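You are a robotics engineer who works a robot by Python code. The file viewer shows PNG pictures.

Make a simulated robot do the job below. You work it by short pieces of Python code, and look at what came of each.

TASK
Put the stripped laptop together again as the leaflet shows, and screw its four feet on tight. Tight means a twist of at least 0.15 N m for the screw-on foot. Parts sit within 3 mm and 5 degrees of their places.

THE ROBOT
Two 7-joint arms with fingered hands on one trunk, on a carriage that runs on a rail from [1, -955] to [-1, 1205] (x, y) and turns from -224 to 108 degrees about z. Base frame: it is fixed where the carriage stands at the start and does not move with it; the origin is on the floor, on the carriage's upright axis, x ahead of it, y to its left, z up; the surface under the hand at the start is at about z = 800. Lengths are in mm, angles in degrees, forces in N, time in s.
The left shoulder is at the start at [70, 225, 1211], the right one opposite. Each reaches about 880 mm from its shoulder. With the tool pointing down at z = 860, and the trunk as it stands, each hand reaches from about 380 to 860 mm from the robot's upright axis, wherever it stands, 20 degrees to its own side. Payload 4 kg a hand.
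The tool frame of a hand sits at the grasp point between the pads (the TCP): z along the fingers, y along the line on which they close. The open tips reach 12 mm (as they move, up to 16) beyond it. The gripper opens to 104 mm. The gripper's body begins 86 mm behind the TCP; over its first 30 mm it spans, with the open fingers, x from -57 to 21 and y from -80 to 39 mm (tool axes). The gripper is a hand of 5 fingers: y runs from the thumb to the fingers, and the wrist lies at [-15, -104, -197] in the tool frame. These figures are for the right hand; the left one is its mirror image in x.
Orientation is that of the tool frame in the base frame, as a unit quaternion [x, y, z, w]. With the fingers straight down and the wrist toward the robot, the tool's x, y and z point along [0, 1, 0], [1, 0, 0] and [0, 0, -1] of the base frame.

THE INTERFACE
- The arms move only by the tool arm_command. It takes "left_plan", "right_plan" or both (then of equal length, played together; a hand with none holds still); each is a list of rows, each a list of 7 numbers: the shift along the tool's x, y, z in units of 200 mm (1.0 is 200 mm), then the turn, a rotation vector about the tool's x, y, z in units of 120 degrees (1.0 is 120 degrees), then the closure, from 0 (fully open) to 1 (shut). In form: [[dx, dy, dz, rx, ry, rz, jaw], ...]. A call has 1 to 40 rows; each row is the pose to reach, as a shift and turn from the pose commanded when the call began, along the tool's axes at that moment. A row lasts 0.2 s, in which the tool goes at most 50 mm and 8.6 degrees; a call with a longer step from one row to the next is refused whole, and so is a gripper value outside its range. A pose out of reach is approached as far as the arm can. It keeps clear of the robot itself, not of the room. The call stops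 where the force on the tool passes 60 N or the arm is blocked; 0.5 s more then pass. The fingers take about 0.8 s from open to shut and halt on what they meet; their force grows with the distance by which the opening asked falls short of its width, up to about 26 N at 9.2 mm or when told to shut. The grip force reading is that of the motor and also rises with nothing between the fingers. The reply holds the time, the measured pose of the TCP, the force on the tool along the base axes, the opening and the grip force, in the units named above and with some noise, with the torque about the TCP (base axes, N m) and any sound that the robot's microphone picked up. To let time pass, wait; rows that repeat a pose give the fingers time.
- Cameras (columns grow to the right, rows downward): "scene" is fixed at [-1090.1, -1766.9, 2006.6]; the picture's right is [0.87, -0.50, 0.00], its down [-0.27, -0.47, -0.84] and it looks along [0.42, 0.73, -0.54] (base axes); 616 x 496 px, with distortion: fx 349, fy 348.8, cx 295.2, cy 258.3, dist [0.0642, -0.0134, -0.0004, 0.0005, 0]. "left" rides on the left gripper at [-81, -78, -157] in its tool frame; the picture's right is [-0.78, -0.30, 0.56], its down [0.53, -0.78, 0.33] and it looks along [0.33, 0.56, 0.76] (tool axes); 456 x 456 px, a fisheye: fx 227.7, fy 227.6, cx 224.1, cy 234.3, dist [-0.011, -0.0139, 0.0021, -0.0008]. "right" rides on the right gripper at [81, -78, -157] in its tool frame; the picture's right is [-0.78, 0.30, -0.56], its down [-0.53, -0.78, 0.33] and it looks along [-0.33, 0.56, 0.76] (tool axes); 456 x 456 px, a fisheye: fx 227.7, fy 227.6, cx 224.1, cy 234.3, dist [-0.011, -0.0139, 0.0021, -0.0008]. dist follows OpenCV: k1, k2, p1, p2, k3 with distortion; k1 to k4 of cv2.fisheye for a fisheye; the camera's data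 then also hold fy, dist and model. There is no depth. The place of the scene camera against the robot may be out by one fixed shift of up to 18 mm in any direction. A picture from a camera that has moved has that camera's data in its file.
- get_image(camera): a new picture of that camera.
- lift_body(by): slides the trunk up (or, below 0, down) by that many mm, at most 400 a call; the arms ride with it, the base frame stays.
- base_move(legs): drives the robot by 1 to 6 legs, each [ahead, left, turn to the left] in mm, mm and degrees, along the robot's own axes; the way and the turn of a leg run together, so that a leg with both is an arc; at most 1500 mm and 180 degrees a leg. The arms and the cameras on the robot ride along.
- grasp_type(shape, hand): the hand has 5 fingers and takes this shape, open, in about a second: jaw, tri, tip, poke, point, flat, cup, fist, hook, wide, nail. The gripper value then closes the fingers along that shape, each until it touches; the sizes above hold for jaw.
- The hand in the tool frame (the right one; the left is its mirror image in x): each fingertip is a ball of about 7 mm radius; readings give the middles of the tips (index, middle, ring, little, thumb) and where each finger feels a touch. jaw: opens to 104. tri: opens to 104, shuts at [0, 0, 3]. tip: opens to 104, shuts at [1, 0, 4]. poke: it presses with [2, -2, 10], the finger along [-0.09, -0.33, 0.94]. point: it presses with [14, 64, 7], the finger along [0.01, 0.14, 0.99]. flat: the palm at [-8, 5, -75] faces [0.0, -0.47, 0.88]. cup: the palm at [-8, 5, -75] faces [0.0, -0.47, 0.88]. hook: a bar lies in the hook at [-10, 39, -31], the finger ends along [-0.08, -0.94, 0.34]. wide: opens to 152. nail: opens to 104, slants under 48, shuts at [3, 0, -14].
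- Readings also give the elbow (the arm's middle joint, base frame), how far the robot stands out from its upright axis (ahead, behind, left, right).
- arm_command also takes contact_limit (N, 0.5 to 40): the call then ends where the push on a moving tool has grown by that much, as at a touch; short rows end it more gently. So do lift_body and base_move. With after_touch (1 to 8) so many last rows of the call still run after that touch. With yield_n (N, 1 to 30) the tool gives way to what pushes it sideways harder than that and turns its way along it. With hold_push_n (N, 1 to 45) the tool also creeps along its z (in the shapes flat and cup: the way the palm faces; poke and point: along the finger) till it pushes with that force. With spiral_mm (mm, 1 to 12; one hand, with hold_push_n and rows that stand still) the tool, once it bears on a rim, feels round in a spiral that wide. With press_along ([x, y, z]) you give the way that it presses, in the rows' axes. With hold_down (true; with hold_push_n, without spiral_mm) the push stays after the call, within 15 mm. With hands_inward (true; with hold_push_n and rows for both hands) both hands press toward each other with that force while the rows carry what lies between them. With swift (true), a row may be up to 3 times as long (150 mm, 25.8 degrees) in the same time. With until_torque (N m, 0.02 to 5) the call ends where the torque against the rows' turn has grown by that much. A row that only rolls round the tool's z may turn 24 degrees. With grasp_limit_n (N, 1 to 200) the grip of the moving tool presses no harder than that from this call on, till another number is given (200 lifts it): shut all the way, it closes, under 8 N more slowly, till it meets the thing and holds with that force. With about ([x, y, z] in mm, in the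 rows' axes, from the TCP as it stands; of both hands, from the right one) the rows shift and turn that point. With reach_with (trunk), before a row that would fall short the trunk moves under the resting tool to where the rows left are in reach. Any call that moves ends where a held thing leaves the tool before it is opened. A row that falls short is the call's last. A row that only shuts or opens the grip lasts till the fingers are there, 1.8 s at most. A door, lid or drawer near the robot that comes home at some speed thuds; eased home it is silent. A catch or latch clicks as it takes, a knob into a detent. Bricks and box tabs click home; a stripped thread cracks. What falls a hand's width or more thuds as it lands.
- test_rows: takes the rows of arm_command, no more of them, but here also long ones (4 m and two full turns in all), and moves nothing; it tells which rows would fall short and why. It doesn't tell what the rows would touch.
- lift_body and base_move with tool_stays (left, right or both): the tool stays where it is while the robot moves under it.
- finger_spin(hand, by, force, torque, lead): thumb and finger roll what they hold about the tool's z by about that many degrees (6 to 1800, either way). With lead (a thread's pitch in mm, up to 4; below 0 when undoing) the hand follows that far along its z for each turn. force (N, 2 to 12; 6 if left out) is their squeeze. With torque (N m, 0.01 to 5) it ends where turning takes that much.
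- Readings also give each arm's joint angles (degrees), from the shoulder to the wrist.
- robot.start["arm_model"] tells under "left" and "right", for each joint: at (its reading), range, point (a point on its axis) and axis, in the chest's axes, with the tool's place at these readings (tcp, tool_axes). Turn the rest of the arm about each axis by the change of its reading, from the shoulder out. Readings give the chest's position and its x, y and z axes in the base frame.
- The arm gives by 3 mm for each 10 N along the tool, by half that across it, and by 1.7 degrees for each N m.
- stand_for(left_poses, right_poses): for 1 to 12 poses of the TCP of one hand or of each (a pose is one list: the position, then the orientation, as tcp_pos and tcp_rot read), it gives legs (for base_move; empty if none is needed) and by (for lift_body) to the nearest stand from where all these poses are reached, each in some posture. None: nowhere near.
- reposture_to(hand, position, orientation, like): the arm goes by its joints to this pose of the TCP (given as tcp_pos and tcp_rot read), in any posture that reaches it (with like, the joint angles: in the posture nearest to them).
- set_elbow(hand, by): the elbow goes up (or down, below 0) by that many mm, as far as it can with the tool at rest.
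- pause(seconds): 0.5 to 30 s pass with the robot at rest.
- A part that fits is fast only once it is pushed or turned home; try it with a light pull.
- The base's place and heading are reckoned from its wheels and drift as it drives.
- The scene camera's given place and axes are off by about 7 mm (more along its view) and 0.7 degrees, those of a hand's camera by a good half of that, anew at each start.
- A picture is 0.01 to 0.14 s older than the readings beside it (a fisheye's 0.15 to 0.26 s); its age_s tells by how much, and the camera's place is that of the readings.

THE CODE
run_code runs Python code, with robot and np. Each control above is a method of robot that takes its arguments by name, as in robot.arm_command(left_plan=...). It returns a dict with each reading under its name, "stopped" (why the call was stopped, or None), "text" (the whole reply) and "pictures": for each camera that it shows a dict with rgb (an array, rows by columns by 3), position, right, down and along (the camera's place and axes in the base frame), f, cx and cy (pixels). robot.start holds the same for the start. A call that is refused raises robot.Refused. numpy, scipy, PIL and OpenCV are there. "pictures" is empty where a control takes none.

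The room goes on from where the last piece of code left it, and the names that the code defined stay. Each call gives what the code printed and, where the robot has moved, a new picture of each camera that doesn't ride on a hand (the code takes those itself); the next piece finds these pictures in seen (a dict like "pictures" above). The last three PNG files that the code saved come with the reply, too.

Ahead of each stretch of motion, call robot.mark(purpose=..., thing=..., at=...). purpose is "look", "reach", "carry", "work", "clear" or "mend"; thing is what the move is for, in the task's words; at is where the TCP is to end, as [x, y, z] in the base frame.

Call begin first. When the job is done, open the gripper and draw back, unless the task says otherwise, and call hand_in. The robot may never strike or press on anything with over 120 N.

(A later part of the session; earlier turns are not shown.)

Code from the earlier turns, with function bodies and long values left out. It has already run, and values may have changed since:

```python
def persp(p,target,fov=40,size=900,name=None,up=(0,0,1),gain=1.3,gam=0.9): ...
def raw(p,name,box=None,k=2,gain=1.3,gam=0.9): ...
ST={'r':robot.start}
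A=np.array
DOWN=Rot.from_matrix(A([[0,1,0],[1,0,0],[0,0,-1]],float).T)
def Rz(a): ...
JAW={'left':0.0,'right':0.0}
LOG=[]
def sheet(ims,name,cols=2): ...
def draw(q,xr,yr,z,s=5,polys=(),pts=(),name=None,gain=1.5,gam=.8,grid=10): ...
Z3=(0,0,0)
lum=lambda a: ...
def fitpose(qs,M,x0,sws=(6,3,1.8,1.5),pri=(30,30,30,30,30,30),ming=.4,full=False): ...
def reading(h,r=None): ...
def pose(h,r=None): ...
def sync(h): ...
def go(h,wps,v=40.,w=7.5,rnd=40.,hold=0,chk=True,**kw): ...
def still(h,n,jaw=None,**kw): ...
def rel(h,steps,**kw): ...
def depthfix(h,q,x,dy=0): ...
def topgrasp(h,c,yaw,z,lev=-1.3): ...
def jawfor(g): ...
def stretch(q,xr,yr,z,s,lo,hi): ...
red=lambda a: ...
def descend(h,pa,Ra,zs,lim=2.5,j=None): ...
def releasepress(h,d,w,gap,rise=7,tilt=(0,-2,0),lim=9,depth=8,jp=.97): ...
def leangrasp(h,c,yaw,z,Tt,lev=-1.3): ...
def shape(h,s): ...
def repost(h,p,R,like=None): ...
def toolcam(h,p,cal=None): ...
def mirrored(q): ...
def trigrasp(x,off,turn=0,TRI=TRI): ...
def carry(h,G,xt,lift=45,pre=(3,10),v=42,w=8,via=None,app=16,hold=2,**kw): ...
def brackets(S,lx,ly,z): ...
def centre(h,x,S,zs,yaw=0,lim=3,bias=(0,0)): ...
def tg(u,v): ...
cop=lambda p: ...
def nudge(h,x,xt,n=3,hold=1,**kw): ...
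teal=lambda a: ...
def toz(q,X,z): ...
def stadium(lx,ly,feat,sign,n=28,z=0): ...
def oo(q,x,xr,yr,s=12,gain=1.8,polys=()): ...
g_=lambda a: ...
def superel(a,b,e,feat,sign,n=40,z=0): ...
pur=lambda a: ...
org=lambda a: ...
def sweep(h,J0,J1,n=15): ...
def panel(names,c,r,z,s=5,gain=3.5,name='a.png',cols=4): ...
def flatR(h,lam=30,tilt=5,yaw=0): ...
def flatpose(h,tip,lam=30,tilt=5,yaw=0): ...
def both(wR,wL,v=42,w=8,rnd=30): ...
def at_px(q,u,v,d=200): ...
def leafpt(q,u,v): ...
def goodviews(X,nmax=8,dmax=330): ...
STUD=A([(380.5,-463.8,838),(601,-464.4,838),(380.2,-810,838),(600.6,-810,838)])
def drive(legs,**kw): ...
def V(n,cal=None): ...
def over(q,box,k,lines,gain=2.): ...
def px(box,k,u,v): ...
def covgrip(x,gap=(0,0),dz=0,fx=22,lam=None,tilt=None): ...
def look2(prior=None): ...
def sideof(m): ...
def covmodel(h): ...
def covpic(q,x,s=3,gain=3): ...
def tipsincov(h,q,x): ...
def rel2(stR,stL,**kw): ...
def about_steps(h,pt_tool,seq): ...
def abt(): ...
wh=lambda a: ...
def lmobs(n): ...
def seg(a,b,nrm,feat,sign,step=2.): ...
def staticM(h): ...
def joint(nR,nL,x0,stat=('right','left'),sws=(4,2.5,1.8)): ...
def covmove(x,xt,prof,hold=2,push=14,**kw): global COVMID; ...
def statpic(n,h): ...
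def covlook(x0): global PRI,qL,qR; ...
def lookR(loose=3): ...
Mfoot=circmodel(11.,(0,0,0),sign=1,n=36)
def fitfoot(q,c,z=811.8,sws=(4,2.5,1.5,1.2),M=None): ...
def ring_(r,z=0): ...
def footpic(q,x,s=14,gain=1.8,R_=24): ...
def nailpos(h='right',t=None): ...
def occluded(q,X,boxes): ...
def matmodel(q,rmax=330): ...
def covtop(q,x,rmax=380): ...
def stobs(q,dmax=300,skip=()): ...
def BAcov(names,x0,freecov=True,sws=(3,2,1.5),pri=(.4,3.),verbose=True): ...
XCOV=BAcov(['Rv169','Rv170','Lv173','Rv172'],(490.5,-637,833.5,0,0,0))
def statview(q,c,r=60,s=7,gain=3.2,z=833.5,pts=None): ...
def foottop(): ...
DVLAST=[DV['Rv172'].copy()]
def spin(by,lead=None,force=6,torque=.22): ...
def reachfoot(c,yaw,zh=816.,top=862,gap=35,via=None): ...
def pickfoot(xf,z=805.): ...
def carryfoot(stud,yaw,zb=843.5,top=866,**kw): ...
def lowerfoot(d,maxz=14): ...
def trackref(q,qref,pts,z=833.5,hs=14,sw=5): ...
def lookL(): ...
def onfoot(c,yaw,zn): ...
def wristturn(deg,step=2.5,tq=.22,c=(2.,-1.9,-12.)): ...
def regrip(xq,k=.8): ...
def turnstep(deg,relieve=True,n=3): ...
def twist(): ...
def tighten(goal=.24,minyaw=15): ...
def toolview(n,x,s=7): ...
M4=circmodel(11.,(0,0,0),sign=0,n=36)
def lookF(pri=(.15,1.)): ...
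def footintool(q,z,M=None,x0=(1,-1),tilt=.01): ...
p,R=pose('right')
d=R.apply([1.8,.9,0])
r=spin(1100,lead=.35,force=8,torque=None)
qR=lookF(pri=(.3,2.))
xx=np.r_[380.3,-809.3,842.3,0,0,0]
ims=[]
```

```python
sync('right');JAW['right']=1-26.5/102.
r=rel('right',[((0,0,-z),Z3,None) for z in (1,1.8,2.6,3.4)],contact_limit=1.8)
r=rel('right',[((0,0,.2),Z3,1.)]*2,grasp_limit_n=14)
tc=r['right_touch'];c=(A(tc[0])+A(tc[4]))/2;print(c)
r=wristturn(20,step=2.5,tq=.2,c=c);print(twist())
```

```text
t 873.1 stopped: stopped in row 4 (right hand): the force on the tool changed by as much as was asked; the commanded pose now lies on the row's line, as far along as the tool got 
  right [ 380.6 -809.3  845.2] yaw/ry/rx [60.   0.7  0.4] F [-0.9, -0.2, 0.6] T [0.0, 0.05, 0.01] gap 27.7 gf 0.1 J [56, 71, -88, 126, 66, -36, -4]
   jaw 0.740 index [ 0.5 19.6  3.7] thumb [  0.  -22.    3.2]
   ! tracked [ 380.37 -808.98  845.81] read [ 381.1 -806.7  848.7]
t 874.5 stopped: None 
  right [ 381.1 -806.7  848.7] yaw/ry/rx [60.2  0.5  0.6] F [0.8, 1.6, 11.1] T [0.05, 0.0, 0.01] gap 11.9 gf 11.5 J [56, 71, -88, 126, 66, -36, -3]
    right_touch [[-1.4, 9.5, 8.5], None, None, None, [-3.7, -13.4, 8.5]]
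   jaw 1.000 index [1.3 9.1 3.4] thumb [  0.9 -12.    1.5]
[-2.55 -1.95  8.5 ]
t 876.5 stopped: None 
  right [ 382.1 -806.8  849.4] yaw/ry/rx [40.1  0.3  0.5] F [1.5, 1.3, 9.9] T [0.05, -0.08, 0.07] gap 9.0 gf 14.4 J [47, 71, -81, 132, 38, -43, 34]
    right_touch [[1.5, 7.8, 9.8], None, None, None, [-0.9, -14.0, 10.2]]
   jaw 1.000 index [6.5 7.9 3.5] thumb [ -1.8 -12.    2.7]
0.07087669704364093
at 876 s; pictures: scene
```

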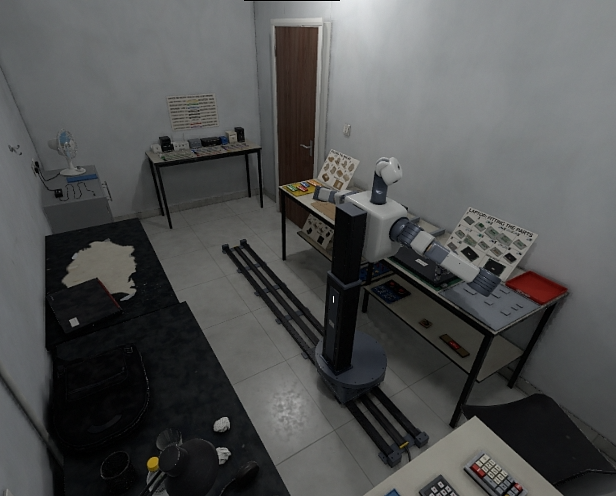

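```python
sync('right');p,R=pose('right')
pT,RT=onfoot((380.3,-809.8),78,846)
robot.mark(purpose='mend',thing='foot',at=[float(v) for v in pT+[0,0,-12]])
r=go('right',[(p+[0,0,5],R,.7),(A([pT[0],pT[1],857]),RT,.35)],v=15,w=8)
r=shape('right','nail');sync('right')
r=go('right',[(pT+[0,0,13],RT,.55),(pT,RT,jawfor(29))],v=12,hold=3)
qR=lookF(pri=(.3,2.));print(reading('right')[0])
xq=footintool(qR,reading('right')[0][2]-841.8,x0=(2,-1))
sheet([footpic(qR,xq,gain=2.2),raw(qR,None,box=(170,235,255,320),k=8,gain=1.8)],'a.png')
```

```text
! tracked [ 382.48 -809.15  857.  ] read [ 382.2 -810.9  851.9]
t 878.5 stopped: None 
  right [ 382.2 -810.9  851.9] yaw/ry/rx [77.9  0.5  0.9] F [-0.5, -0.3, -0.5] T [0.01, 0.0, 0.0] gap 67.8 gf 0.2 J [58, 70, -86, 121, 90, -41, -38]
   jaw 0.350 index [-0.7 41.5  4.3] thumb [ -0.7 -41.4   2.2]
t 879.4 stopped: None 
  right [ 382.7 -811.2  851.7] yaw/ry/rx [77.8  0.5  0.9] F [-0.6, 0.0, 0.1] T [0.01, -0.03, -0.02] gap 90.9 gf 0.0 J [58, 70, -86, 121, 90, -41, -38]
[[0.0, 59.3, 1.4], [-8.5, -3.6, -47.2], [-25.6, -7.2, -54.5], [-36.8, -8.4, -61.7], [0.1, -59.7, 0.6]]
t 881.6 stopped: None 
  right [ 381.6 -809.7  840.5] yaw/ry/rx [77.9 -0.3  1. ] F [-0.3, 0.9, 0.2] T [-0.04, 0.01, 0.02] gap 29.7 gf 0.0 J [58, 69, -89, 120, 89, -38, -38]
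    right_mean force [-0.08, 0.07, 0.13]
   jaw 0.718 index [  2.1  21.1 -13.9] thumb [  1.9 -22.7 -15.1]
  view Rv211 tool by camera [ 380.57 -809.14  840.29] minus tracked [-1.91  0.01  0.48] [ 0.14 -0.03  0.04]
{('Rv211', 'lm'): (8, 0.17), ('Rv211', 'cov'): (119, 0.21), ('Rv211', 'stat'): (105, 0.14)}
Rv211 [-0.06  0.53 -0.34  4.04  0.71 -2.35]
  tool [ 381.52 -810.46  843.1 ] [78.   0.4  0.9]
[ 381.6 -809.7  840.5]
fit [ 380.53 -809.45  844.4    77.99    0.44    0.93] n 36 med 0.21 inl 0.92
foot in tool [ 1.2   0.81 -1.28]
at 882 s; pictures: scene, a.png
```

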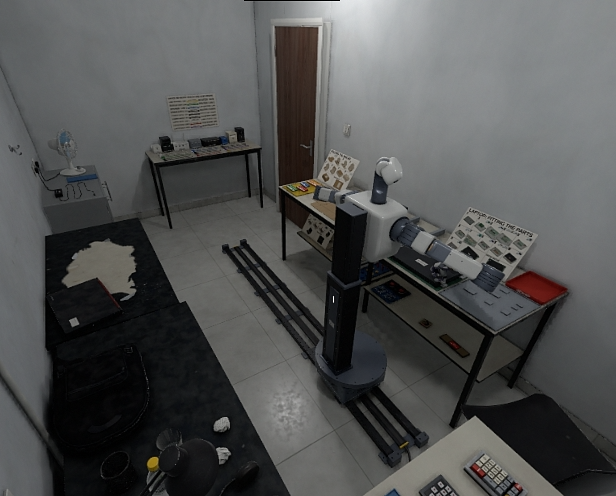

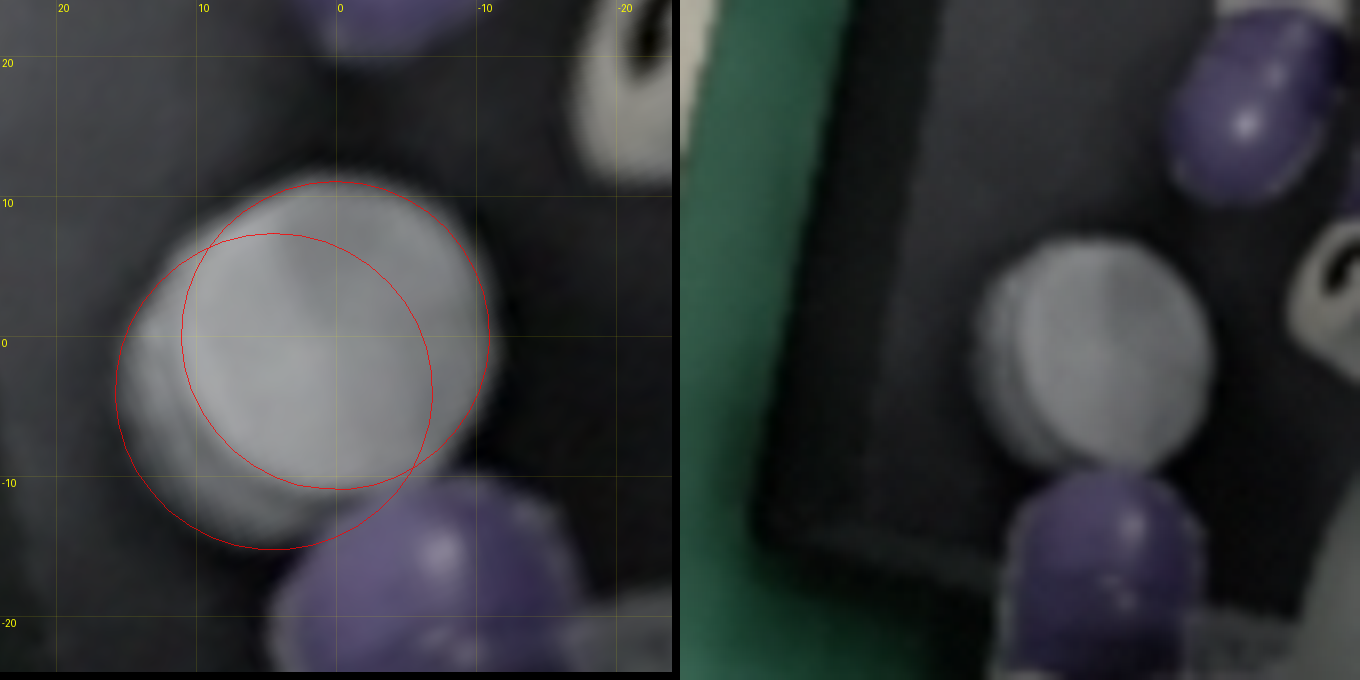

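```python
sync('right');p,R=pose('right');d=R.apply([-.6,1.5,0]);d[2]=0;j=jawfor(27);dz=reading('right')[0][2]-826.4
r=rel('right',[(d+[0,0,-1],Z3,j),(d+[0,0,-4],Z3,j)]+[(d+[0,0,-z],Z3,j) for z in np.linspace(7,dz,6)],contact_limit=2.5)
assert reading('right')[0][2]<829.5
robot.mark(purpose='work',thing='foot',at=[float(v) for v in reading('right')[0]])
r=rel('right',[((0,0,.3),Z3,1.)],grasp_limit_n=14)
if r['right_grasp_force']<10: r=still('right',2)
tc=r['right_touch'];c=(A(tc[0])+A(tc[4]))/2;print(c)
assert r['right_finger_gap']>14
r=wristturn(20,step=2.5,tq=.2,c=c);print(twist())
```

```text
t 883.5 stopped: None 
  right [ 382.3 -807.5  825.8] yaw/ry/rx [77.9 -0.3  1. ] F [-0.2, -0.5, 1.6] T [0.01, 0.04, 0.0] gap 27.6 gf 0.0 J [57, 68, -89, 118, 88, -37, -39]
   jaw 0.736 index [  2.1  21.1 -13.9] thumb [  2.4 -20.6 -15. ]
t 884.8 stopped: None 
  right [ 383.3 -807.5  827.9] yaw/ry/rx [77.9 -0.3  1. ] F [-0.4, -1.0, 5.6] T [-0.04, 0.02, -0.01] gap 16.4 gf 14.1 J [57, 68, -89, 118, 88, -37, -39]
    right_touch [[2.4, 11.2, -7.2], None, None, None, [1.0, -14.1, -6.0]]
   jaw 1.000 index [  4.5  13.9 -12.8] thumb [  3.4 -19.  -14.7]
[ 1.7  -1.45 -6.6 ]
t 886.9 stopped: None 
  right [ 382.6 -809.7  826.6] yaw/ry/rx [58.1 -0.2  0.6] F [-2.2, -4.6, 7.5] T [-0.11, 0.07, 0.11] gap 10.3 gf 13.3 J [51, 70, -87, 124, 60, -33, 0]
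    right_touch [[5.1, 10.5, -11.6], None, None, None, [3.0, -10.3, -9.4]]
   jaw 1.000 index [  4.9  10.4 -12.9] thumb [  1.6 -14.6 -14.5]
0.08962124795473751
at 887 s; pictures: scene
```

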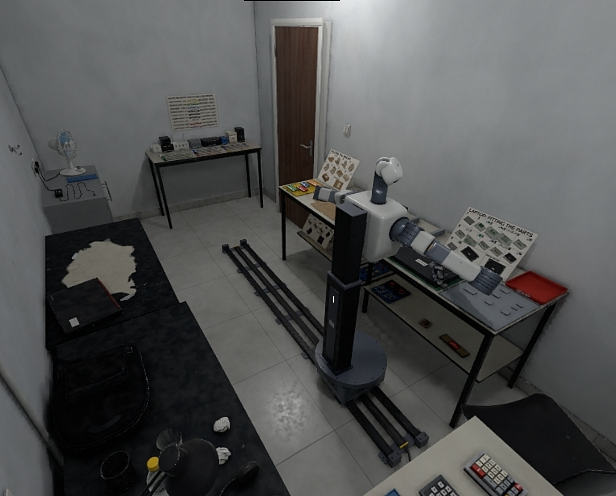

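```python
print(ST['r']['text'][-900:])
qR=lookF(pri=(.3,2.))
xq=footintool(qR,reading('right')[0][2]-841.8,x0=(2,-1))
qL=lookL()
sheet([footpic(qR,xq,gain=2.2),raw(qR,None,box=(170,235,255,320),k=8,gain=2.2)],'a.png')
persp(qL,(381,-810,842),fov=12,size=700,name='b.png',gain=2.2)
```

```text
, -28.7, 126.8, 52.5, -42.6, 128.7]
left_elbow: [104.4, -60.1, 1142.2]
right_tcp_pos: [382.6, -809.7, 826.6]
right_tcp_rot: [0.275, 0.962, 0.005, 0.0]
right_wrist_force: [-2.2, -4.6, 7.5]
right_torque: [-0.11, 0.07, 0.11]
right_finger_gap: 10.3
right_grasp_force: 13.3
right_shape: nail
right_fingertips: [[4.9, 10.4, -12.9], [-8.5, -1.1, -58.1], [-25.1, -4.3, -65.7], [-35.8, -5.8, -70.6], [1.6, -14.6, -14.5]]
right_touch: [[5.1, 10.5, -11.6], -, -, -, [3.0, -10.3, -9.4]]
right_joint angles: [51.3, 70.1, -86.6, 124.3, 59.6, -33.4, 0.1]
right_elbow: [171.0, -1152.2, 1137.8]
right joints allow a turn about the tool's z of: [100.0, -220.0]
trunk travel left (down, up): [-713.0, 227.0]
robot x, y, heading: [-0.8, -615.6, -0.8]
stands out: [530.0, 228.0, 2040.0, 606.0]
chest position: [-0.3, -613.9, 1219.0]
chest axes: [[0.9999, -0.0116, 0.001], [0.0116, 0.9999, 0.0003], [-0.001, -0.0003, 1.0]]
  view Rv212 tool by camera [ 383.07 -810.2   827.45] minus tracked [ 0.23 -0.25  0.43] [-0.01 -0.01  0.03]
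{('Rv212', 'lm'): (48, 0.12), ('Rv212', 'cov'): (129, 0.24), ('Rv212', 'stat'): (77, 0.18)}
Rv212 [ 0.06  0.59 -0.12  3.27 -1.08 -2.01]
  tool [ 382.96 -810.2   830.1 ] [58.2  0.4  0.5]
fit [ 379.24 -809.5   845.32   58.24    0.43    0.53] n 36 med 0.25 inl 0.67
foot in tool [  3.7   -1.31 -15.18]
  view Lv213 tool by camera [ 469.39 -365.58  923.62] minus tracked [-0.61 -0.58  3.62] [-0.09  0.05  0.2 ]
at 887 s; pictures: a.png, b.png
```

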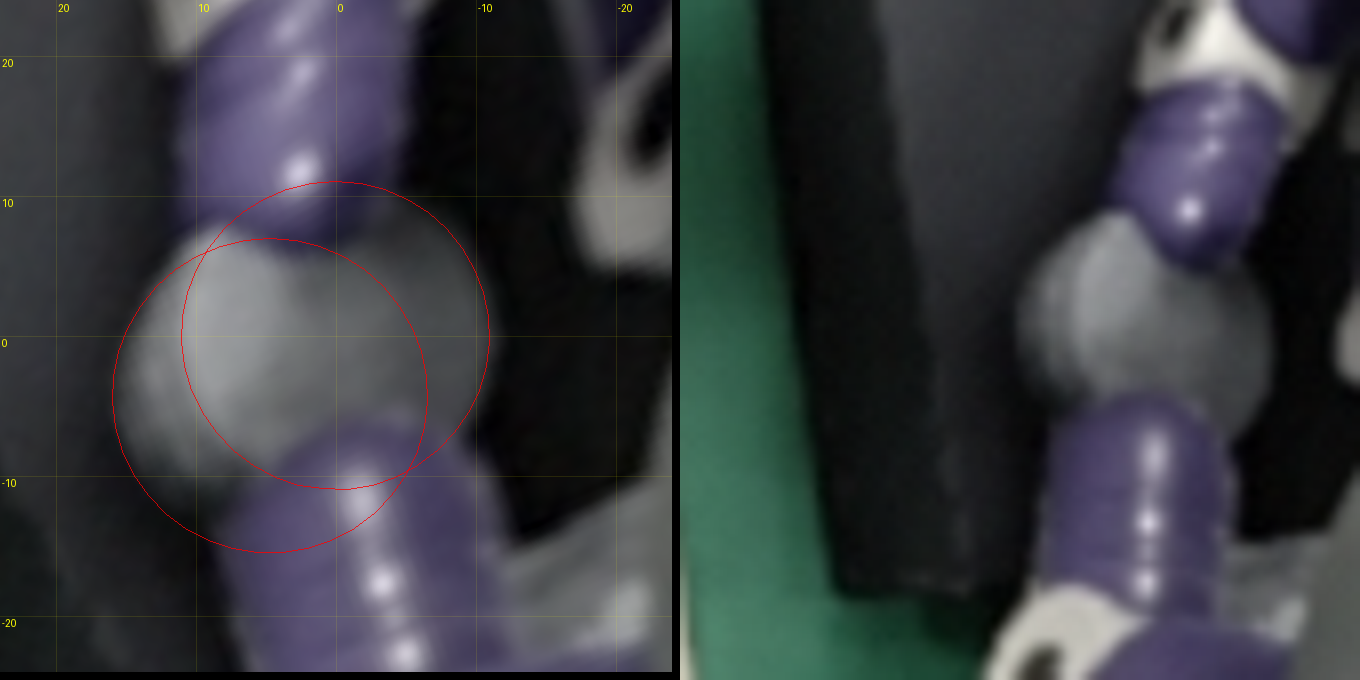

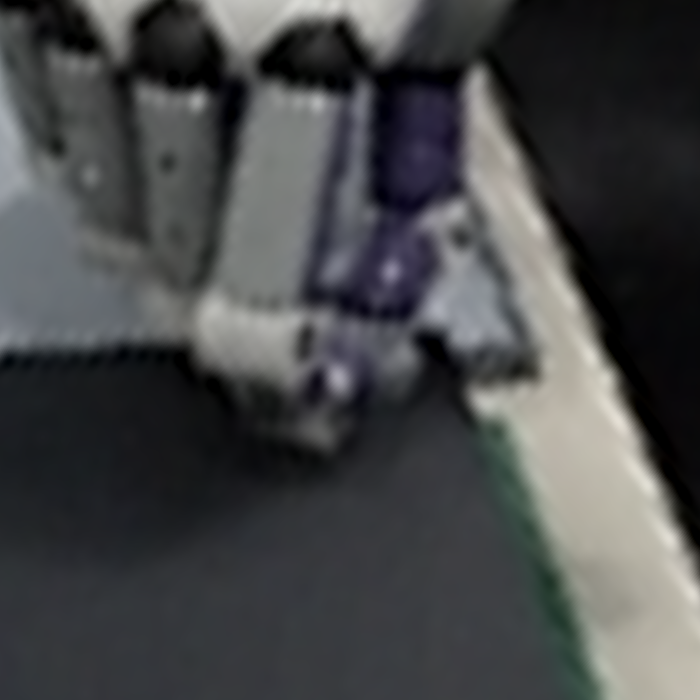

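```python
robot.mark(purpose='mend',thing='foot',at=[float(v) for v in reading('right')[0]+[0,0,1.5]])
sync('right');j=jawfor(27)
r=rel('right',[(Z3,Z3,j)])
qR=lookF(pri=(.3,2.));xq=footintool(qR,reading('right')[0][2]-841.8,x0=(2,-1))
sheet([footpic(qR,xq,gain=2.2),raw(qR,None,box=(170,235,255,320),k=8,gain=2.2)],'a.png')
```

```text
t 889.0 stopped: None 
  right [ 382.7 -810.1  827.1] yaw/ry/rx [58.2 -0.   0.6] F [-0.7, 0.2, 0.0] T [0.02, 0.03, -0.02] gap 28.6 gf 0.1 J [52, 70, -87, 124, 60, -33, 0]
    right_mean force [-0.17, 0.01, 0.06]
   jaw 0.736 index [  1.8  20.6 -13.1] thumb [  1.9 -22.7 -15.5]
  view Rv214 tool by camera [ 383.73 -810.35  828.47] minus tracked [ 0.89 -0.4   1.45] [0.05 0.2  0.18]
{('Rv214', 'lm'): (48, 0.13), ('Rv214', 'cov'): (129, 0.18), ('Rv214', 'stat'): (76, 0.16)}
Rv214 [ 0.22  0.49 -0.08  2.25 -0.53 -2.82]
  tool [ 382.59 -811.49  831.07] [58.3  0.6  0.4]
fit [ 379.18 -809.92  845.79   58.29    0.56    0.44] n 36 med 0.19 inl 0.86
foot in tool [  3.91  -0.44 -14.68]
at 889 s; pictures: scene, a.png
```

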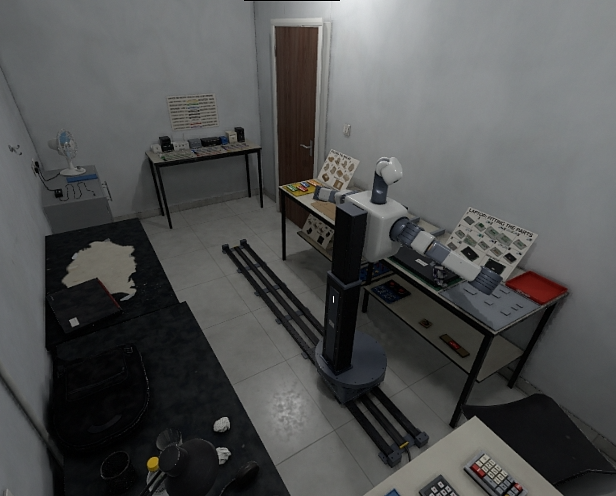

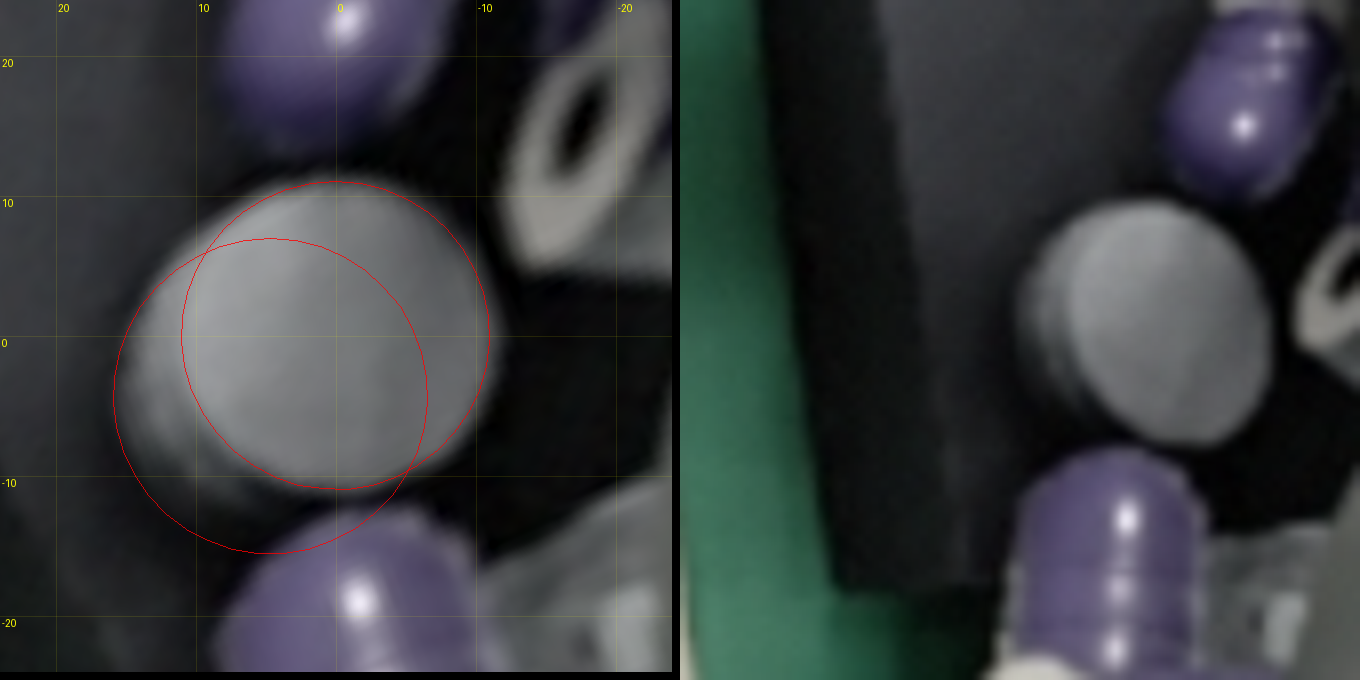

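```python
sync('right');p,R=pose('right');d=R.apply([1.1,0.2,0]);d[2]=1.2
robot.mark(purpose='work',thing='foot',at=[float(v) for v in p+d])
r=rel('right',[(d,Z3,None),(d,Z3,1.)],grasp_limit_n=13)
if r['right_grasp_force']<10: r=still('right',3)
tc=r['right_touch'];c=(A(tc[0])+A(tc[4]))/2;print(c,r['right_fingertips'])
if r['right_finger_gap']>14.5:
    r=turnstep(10,n=4)
```

```text
t 890.3 stopped: None 
  right [ 382.9 -809.4  827.3] yaw/ry/rx [58.3 -0.3  1. ] F [-0.2, -2.6, 1.3] T [0.0, -0.02, -0.01] gap 16.7 gf 12.7 J [51, 70, -86, 124, 60, -33, 0]
    right_touch [[1.0, 9.2, -9.7], None, None, None, [0.3, -14.0, -10.2]]
   jaw 1.000 index [  3.2  14.1 -12.6] thumb [  2.3 -18.3 -15.2]
[ 0.65 -2.4  -9.95] [[3.2, 14.1, -12.6], [-8.8, -3.4, -50.0], [-25.1, -7.6, -57.9], [-35.6, -7.8, -64.7], [2.3, -18.3, -15.2]]
t 891.5 stopped: None 
  right [ 381.9 -808.9  828.4] yaw/ry/rx [48.5 -0.6  0.9] F [-0.7, -2.8, 0.9] T [0.06, -0.03, 0.1] gap 15.3 gf 13.0 J [46, 71, -82, 128, 44, -36, 20]
    right_touch [[0.2, 9.3, -8.5], None, None, None, [0.3, -12.8, -11.7]]
   jaw 1.000 index [  3.9  13.7 -12.9] thumb [  1.4 -17.9 -13.8]
   twist about the foot 0.097
at 892 s; pictures: scene
```

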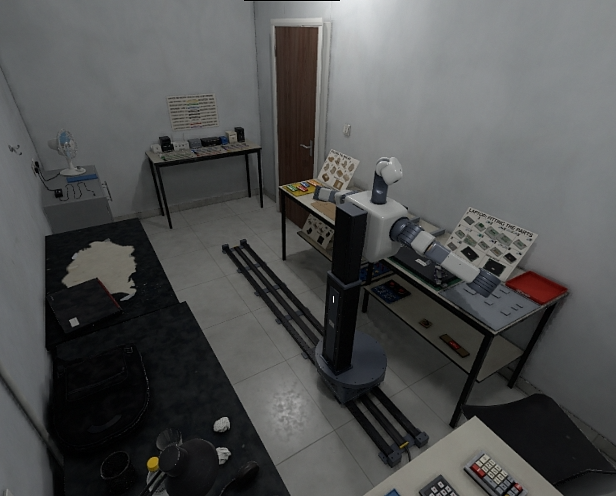

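```python
t=tighten(goal=.235,minyaw=5)
```

```text
t 892.7 stopped: None 
  right [ 381.8 -809.2  828.3] yaw/ry/rx [38.3 -0.7  0.9] F [-3.0, -2.0, 3.1] T [0.05, -0.01, 0.14] gap 15.4 gf 13.0 J [40, 70, -78, 130, 32, -41, 37]
    right_touch [[0.5, 10.1, -7.4], None, None, None, [1.0, -13.1, -10.1]]
   jaw 1.000 index [  3.9  13.7 -12.9] thumb [  1.4 -17.9 -13.8]
   twist about the foot 0.138
t 893.6 stopped: None 
  right [ 382.9 -809.5  827.3] yaw/ry/rx [29.4 -0.4  0.9] F [-0.4, 0.9, 1.8] T [-0.01, -0.06, 0.17] gap 15.9 gf 13.0 J [37, 69, -76, 132, 23, -48, 50]
    right_touch [[-0.7, 9.4, -8.4], None, None, None, [1.8, -13.0, -9.0]]
   jaw 1.000 index [  3.6  15.1 -13.6] thumb [  1.6 -17.8 -15.6]
   twist about the foot 0.172
t 894.4 stopped: None 
  right [ 382.9 -809.6  827.2] yaw/ry/rx [23.2 -0.5  1. ] F [-2.7, 0.1, 1.8] T [0.01, -0.02, 0.21] gap 15.7 gf 12.7 J [34, 67, -74, 133, 19, -53, 57]
    right_touch [[-0.6, 9.6, -7.0], None, None, None, [2.2, -12.6, -10.1]]
   jaw 1.000 index [  3.6  15.1 -13.6] thumb [  1.6 -17.8 -15.6]
   twist about the foot 0.210
t 895.2 stopped: None 
  right [ 382.6 -809.5  827.3] yaw/ry/rx [19.  -0.8  0.9] F [0.0, -1.0, 2.1] T [0.0, -0.04, 0.23] gap 15.8 gf 13.0 J [33, 66, -73, 134, 16, -57, 62]
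    right_touch [[-0.8, 10.3, -7.3], None, None, None, [2.3, -13.5, -9.7]]
   jaw 1.000 index [  3.6  15.1 -13.6] thumb [  1.6 -18.5 -14.9]
   twist about the foot 0.228
t 896.1 stopped: None 
  right [ 382.4 -809.5  827.1] yaw/ry/rx [15.1 -0.7  1.1] F [-0.9, 0.7, 4.3] T [0.01, -0.04, 0.28] gap 16.3 gf 13.3 J [32, 65, -72, 135, 14, -60, 65]
    right_touch [[-1.1, 11.0, -8.4], None, None, None, [1.8, -13.3, -9.3]]
   jaw 1.000 index [  3.6  15.1 -13.6] thumb [  1.6 -18.5 -14.9]
   twist about the foot 0.281
end 0.2810284313682363 15.120635331415025
at 896 s; pictures: scene
```

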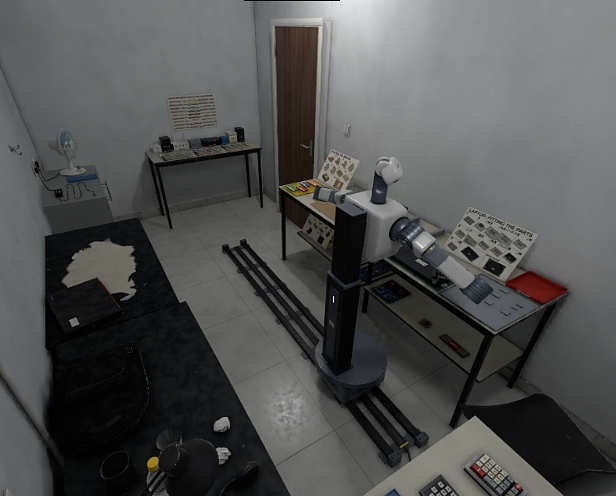

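```python
sync('right');p,R=pose('right')
pE=A([430,-915,930.]);RE=Rz(35)*DOWN
robot.mark(purpose='clear',thing='foot',at=[float(v) for v in pE])
r=rel('right',[(Z3,Z3,jawfor(29))]);sync('right');p,R=pose('right')
r=go('right',[(p+[0,0,35],R,.68),(pE,RE,0.)],v=35,w=7,rnd=25,hold=3)
DVLAST[0]=np.zeros(6);qR=lookF(pri=(.3,2.));qL=lookL();BAcov([qL['name']],XCOV,freecov=False);qL=dict(V(qL['name']),name=qL['name'])
sheet([raw(qL,None,k=2,gain=1.8),raw(qR,None,k=2,gain=1.8)],'a.png',cols=2)
ims=[]
for S_ in STUD:
    x=fitpose([qR,qL],Mfoot,(S_[0],S_[1],842.5,0,0,0),pri=(5,5,5,.01,.01,.01),sws=(4,3,2,1.5))
    ims+= [footpic(qR,x,s=8,gain=2.2,R_=27),footpic(qL,x,s=8,gain=2.2,R_=27)]
sheet(ims,'b.png',cols=4)
import re
print([ (re.search(r'clock: ([\d.]+)',t).group(1),l) for t in LOG for l in t.split('\n') if re.search('sound|heard|crack|thud|click',l)])
```

```text
t 897.8 stopped: None 
  right [ 382.4 -809.5  827.1] yaw/ry/rx [15.1 -0.7  1.1] F [0.0, 0.2, -0.1] T [0.05, -0.03, 0.0] gap 30.1 gf 0.0 J [32, 65, -72, 135, 14, -60, 66]
    right_mean force [-0.03, -0.01, 0.21]
   jaw 0.718 index [  2.1  22.3 -14.3] thumb [  2.8 -22.8 -14.9]
t 899.9 stopped: None 
  right [ 431.2 -917.4  930.4] yaw/ry/rx [34.5  0.3 -0.4] F [0.4, 0.7, -0.2] T [-0.02, 0.02, -0.02] gap 96.2 gf 0.0 J [48, 85, -65, 126, 72, -43, 9]
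    right_mean force [0.25, 0.07, 0.08]
   jaw 0.000 index [ 0.3 57.   3.1] thumb [ -0.1 -59.4   0.7]
  view Rv215 tool by camera [ 430.43 -915.82  930.3 ] minus tracked [ 0.43 -0.82  0.3 ] [-0.29  0.39 -0.48]
{('Rv215', 'lm'): (94, 0.11), ('Rv215', 'cov'): (148, 0.19), ('Rv215', 'stat'): (102, 0.08)}
Rv215 [ 0.03  0.36  0.02  4.46  1.32 -2.54]
  tool [ 430.61 -918.75  933.67] [34.6  0.7 -0.2]
  view Lv216 tool by camera [ 469.43 -364.02  922.83] minus tracked [-0.57  0.98  2.83] [-0.03  0.09  0.09]
{('Lv216', 'lm'): (82, 0.12), ('Lv216', 'cov'): (139, 0.2), ('Lv216', 'stat'): (97, 0.12)}
Lv216 [ 0.52  0.21 -0.02  0.93 -2.39  1.89]
fit [ 381.38 -464.16  842.79    0.      0.     -0.  ] n 44 med 0.13 inl 0.98
fit [ 600.88 -464.42  842.05   -0.      0.      0.  ] n 57 med 0.13 inl 1.00
fit [ 380.65 -809.73  843.63   -0.     -0.      0.  ] n 61 med 0.19 inl 0.90
fit [ 600.33 -809.76  841.84    0.     -0.     -0.  ] n 53 med 0.13 inl 1.00
[('65.3', 'heard: snap'), ('83.8', 'heard: snap'), ('101.6', 'heard: snap'), ('115.6', 'heard: snap'), ('134.9', 'heard: snap'), ('237.5', 'heard: snap'), ('254.6', 'heard: snap')]
at 902 s; pictures: scene, a.png, b.png
```

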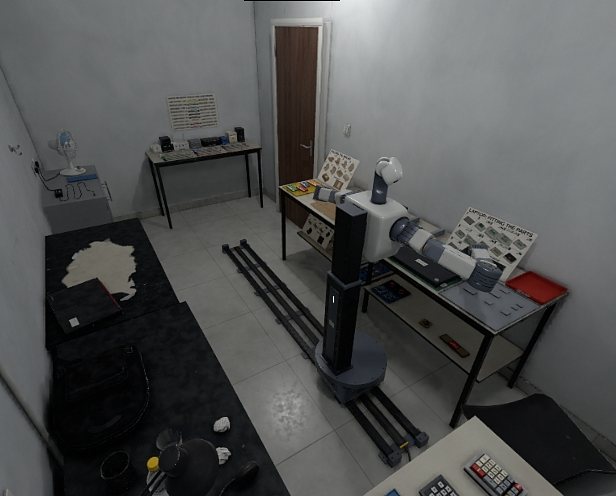

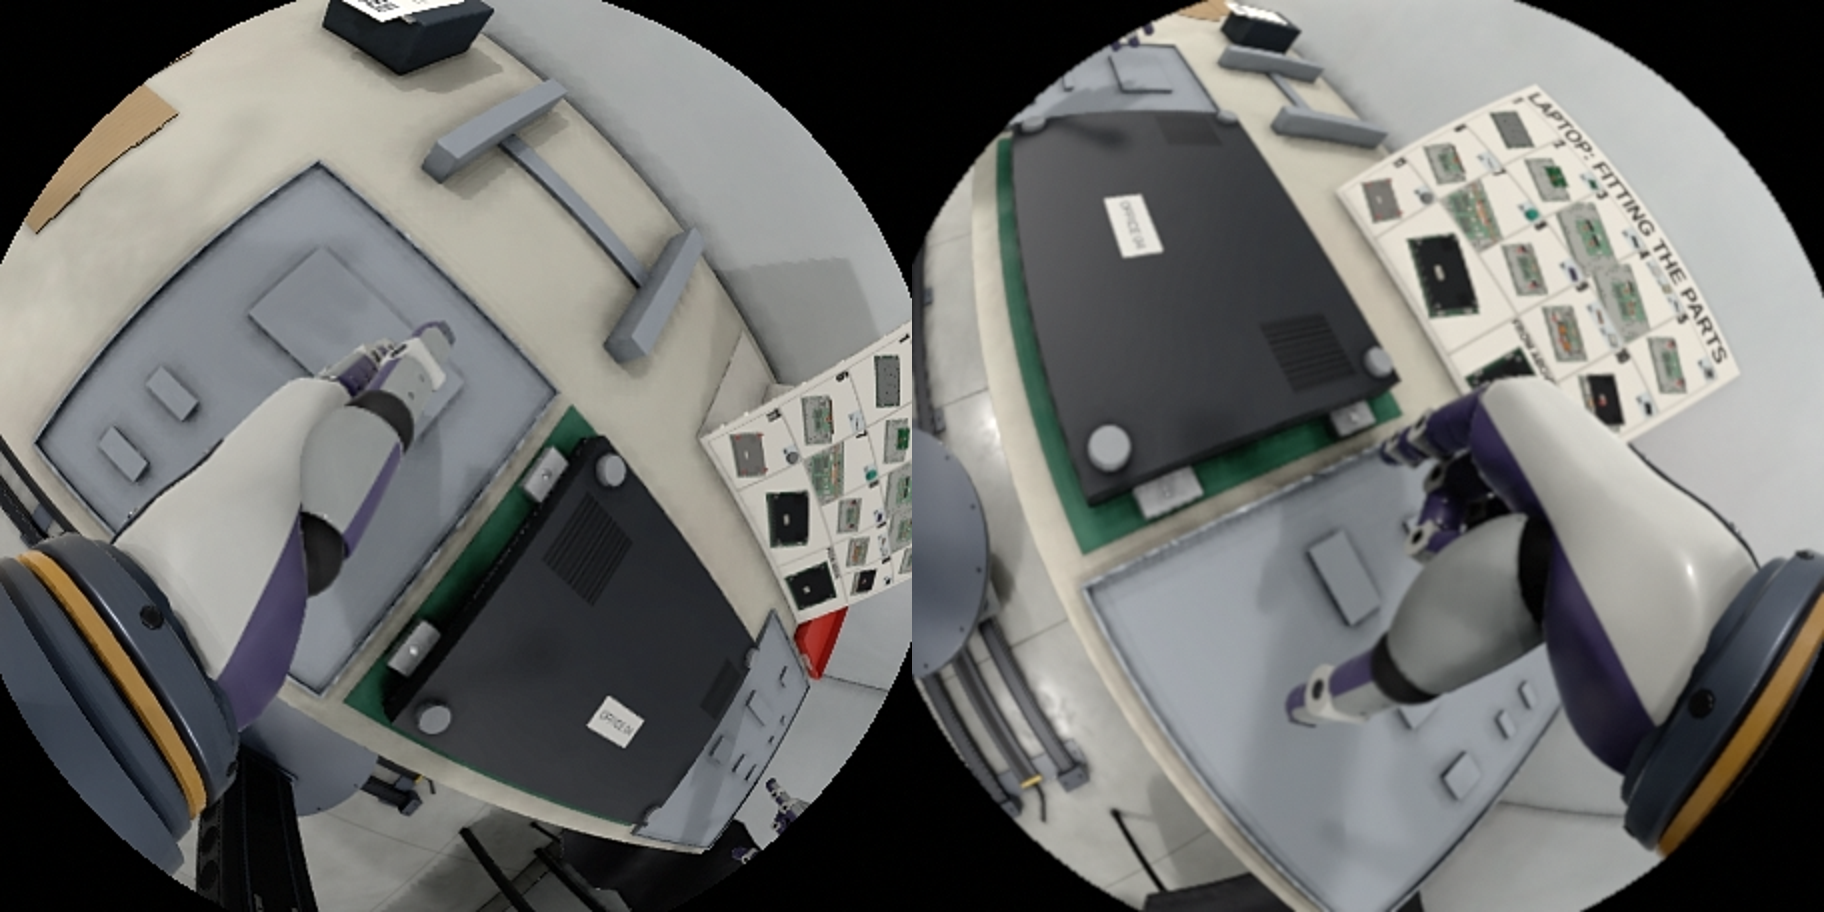

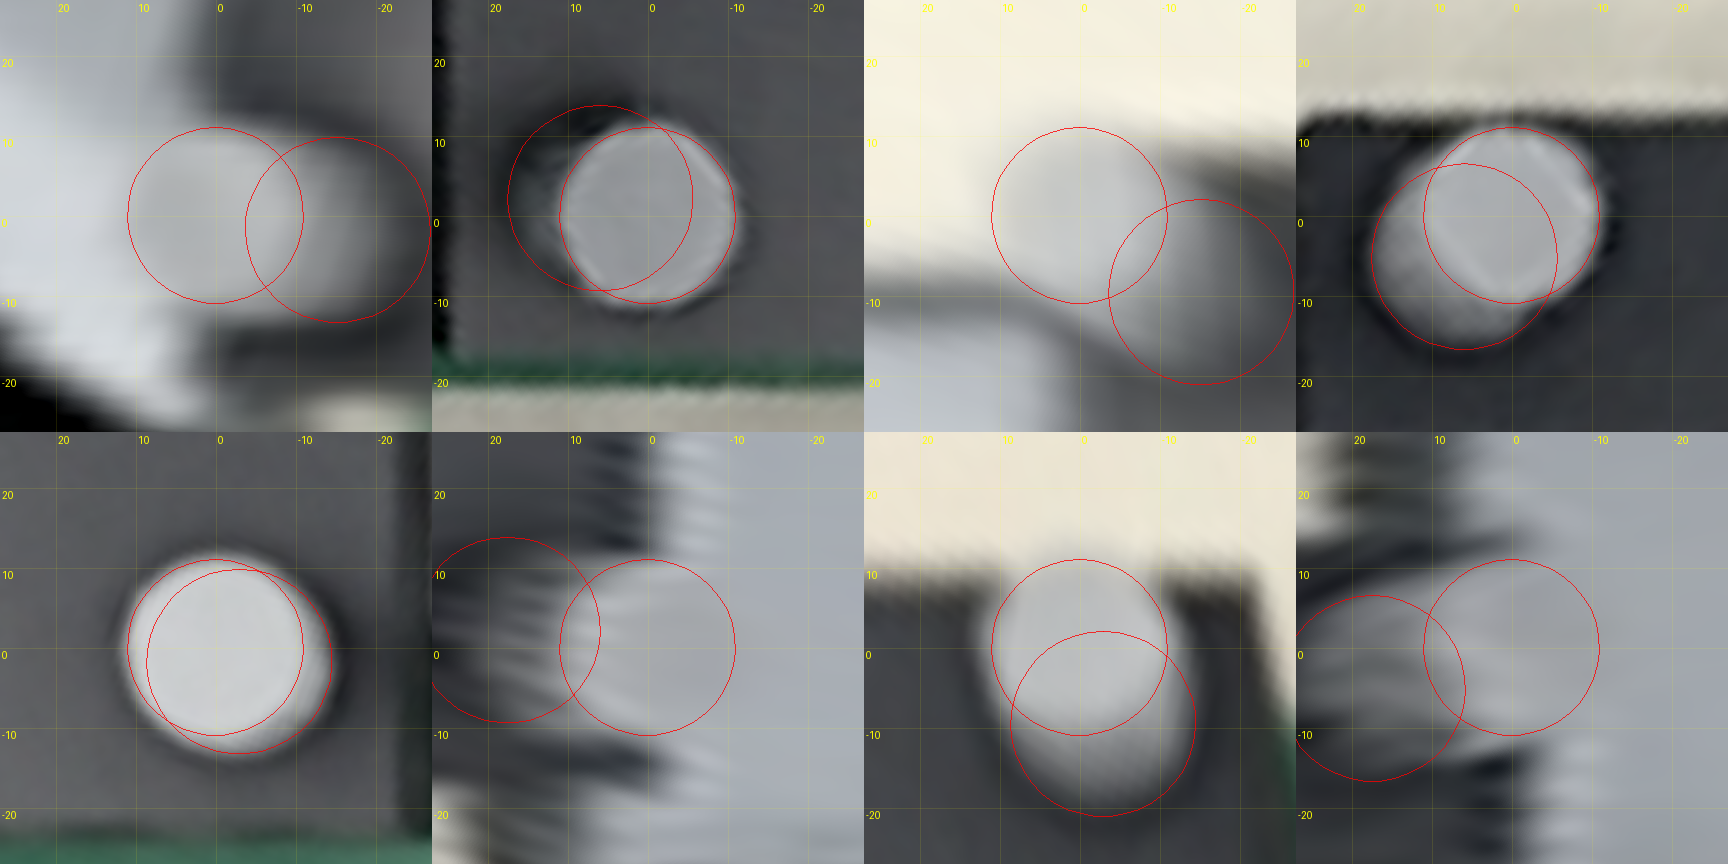

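Request:
hand_in()

```text
Handed in.
```

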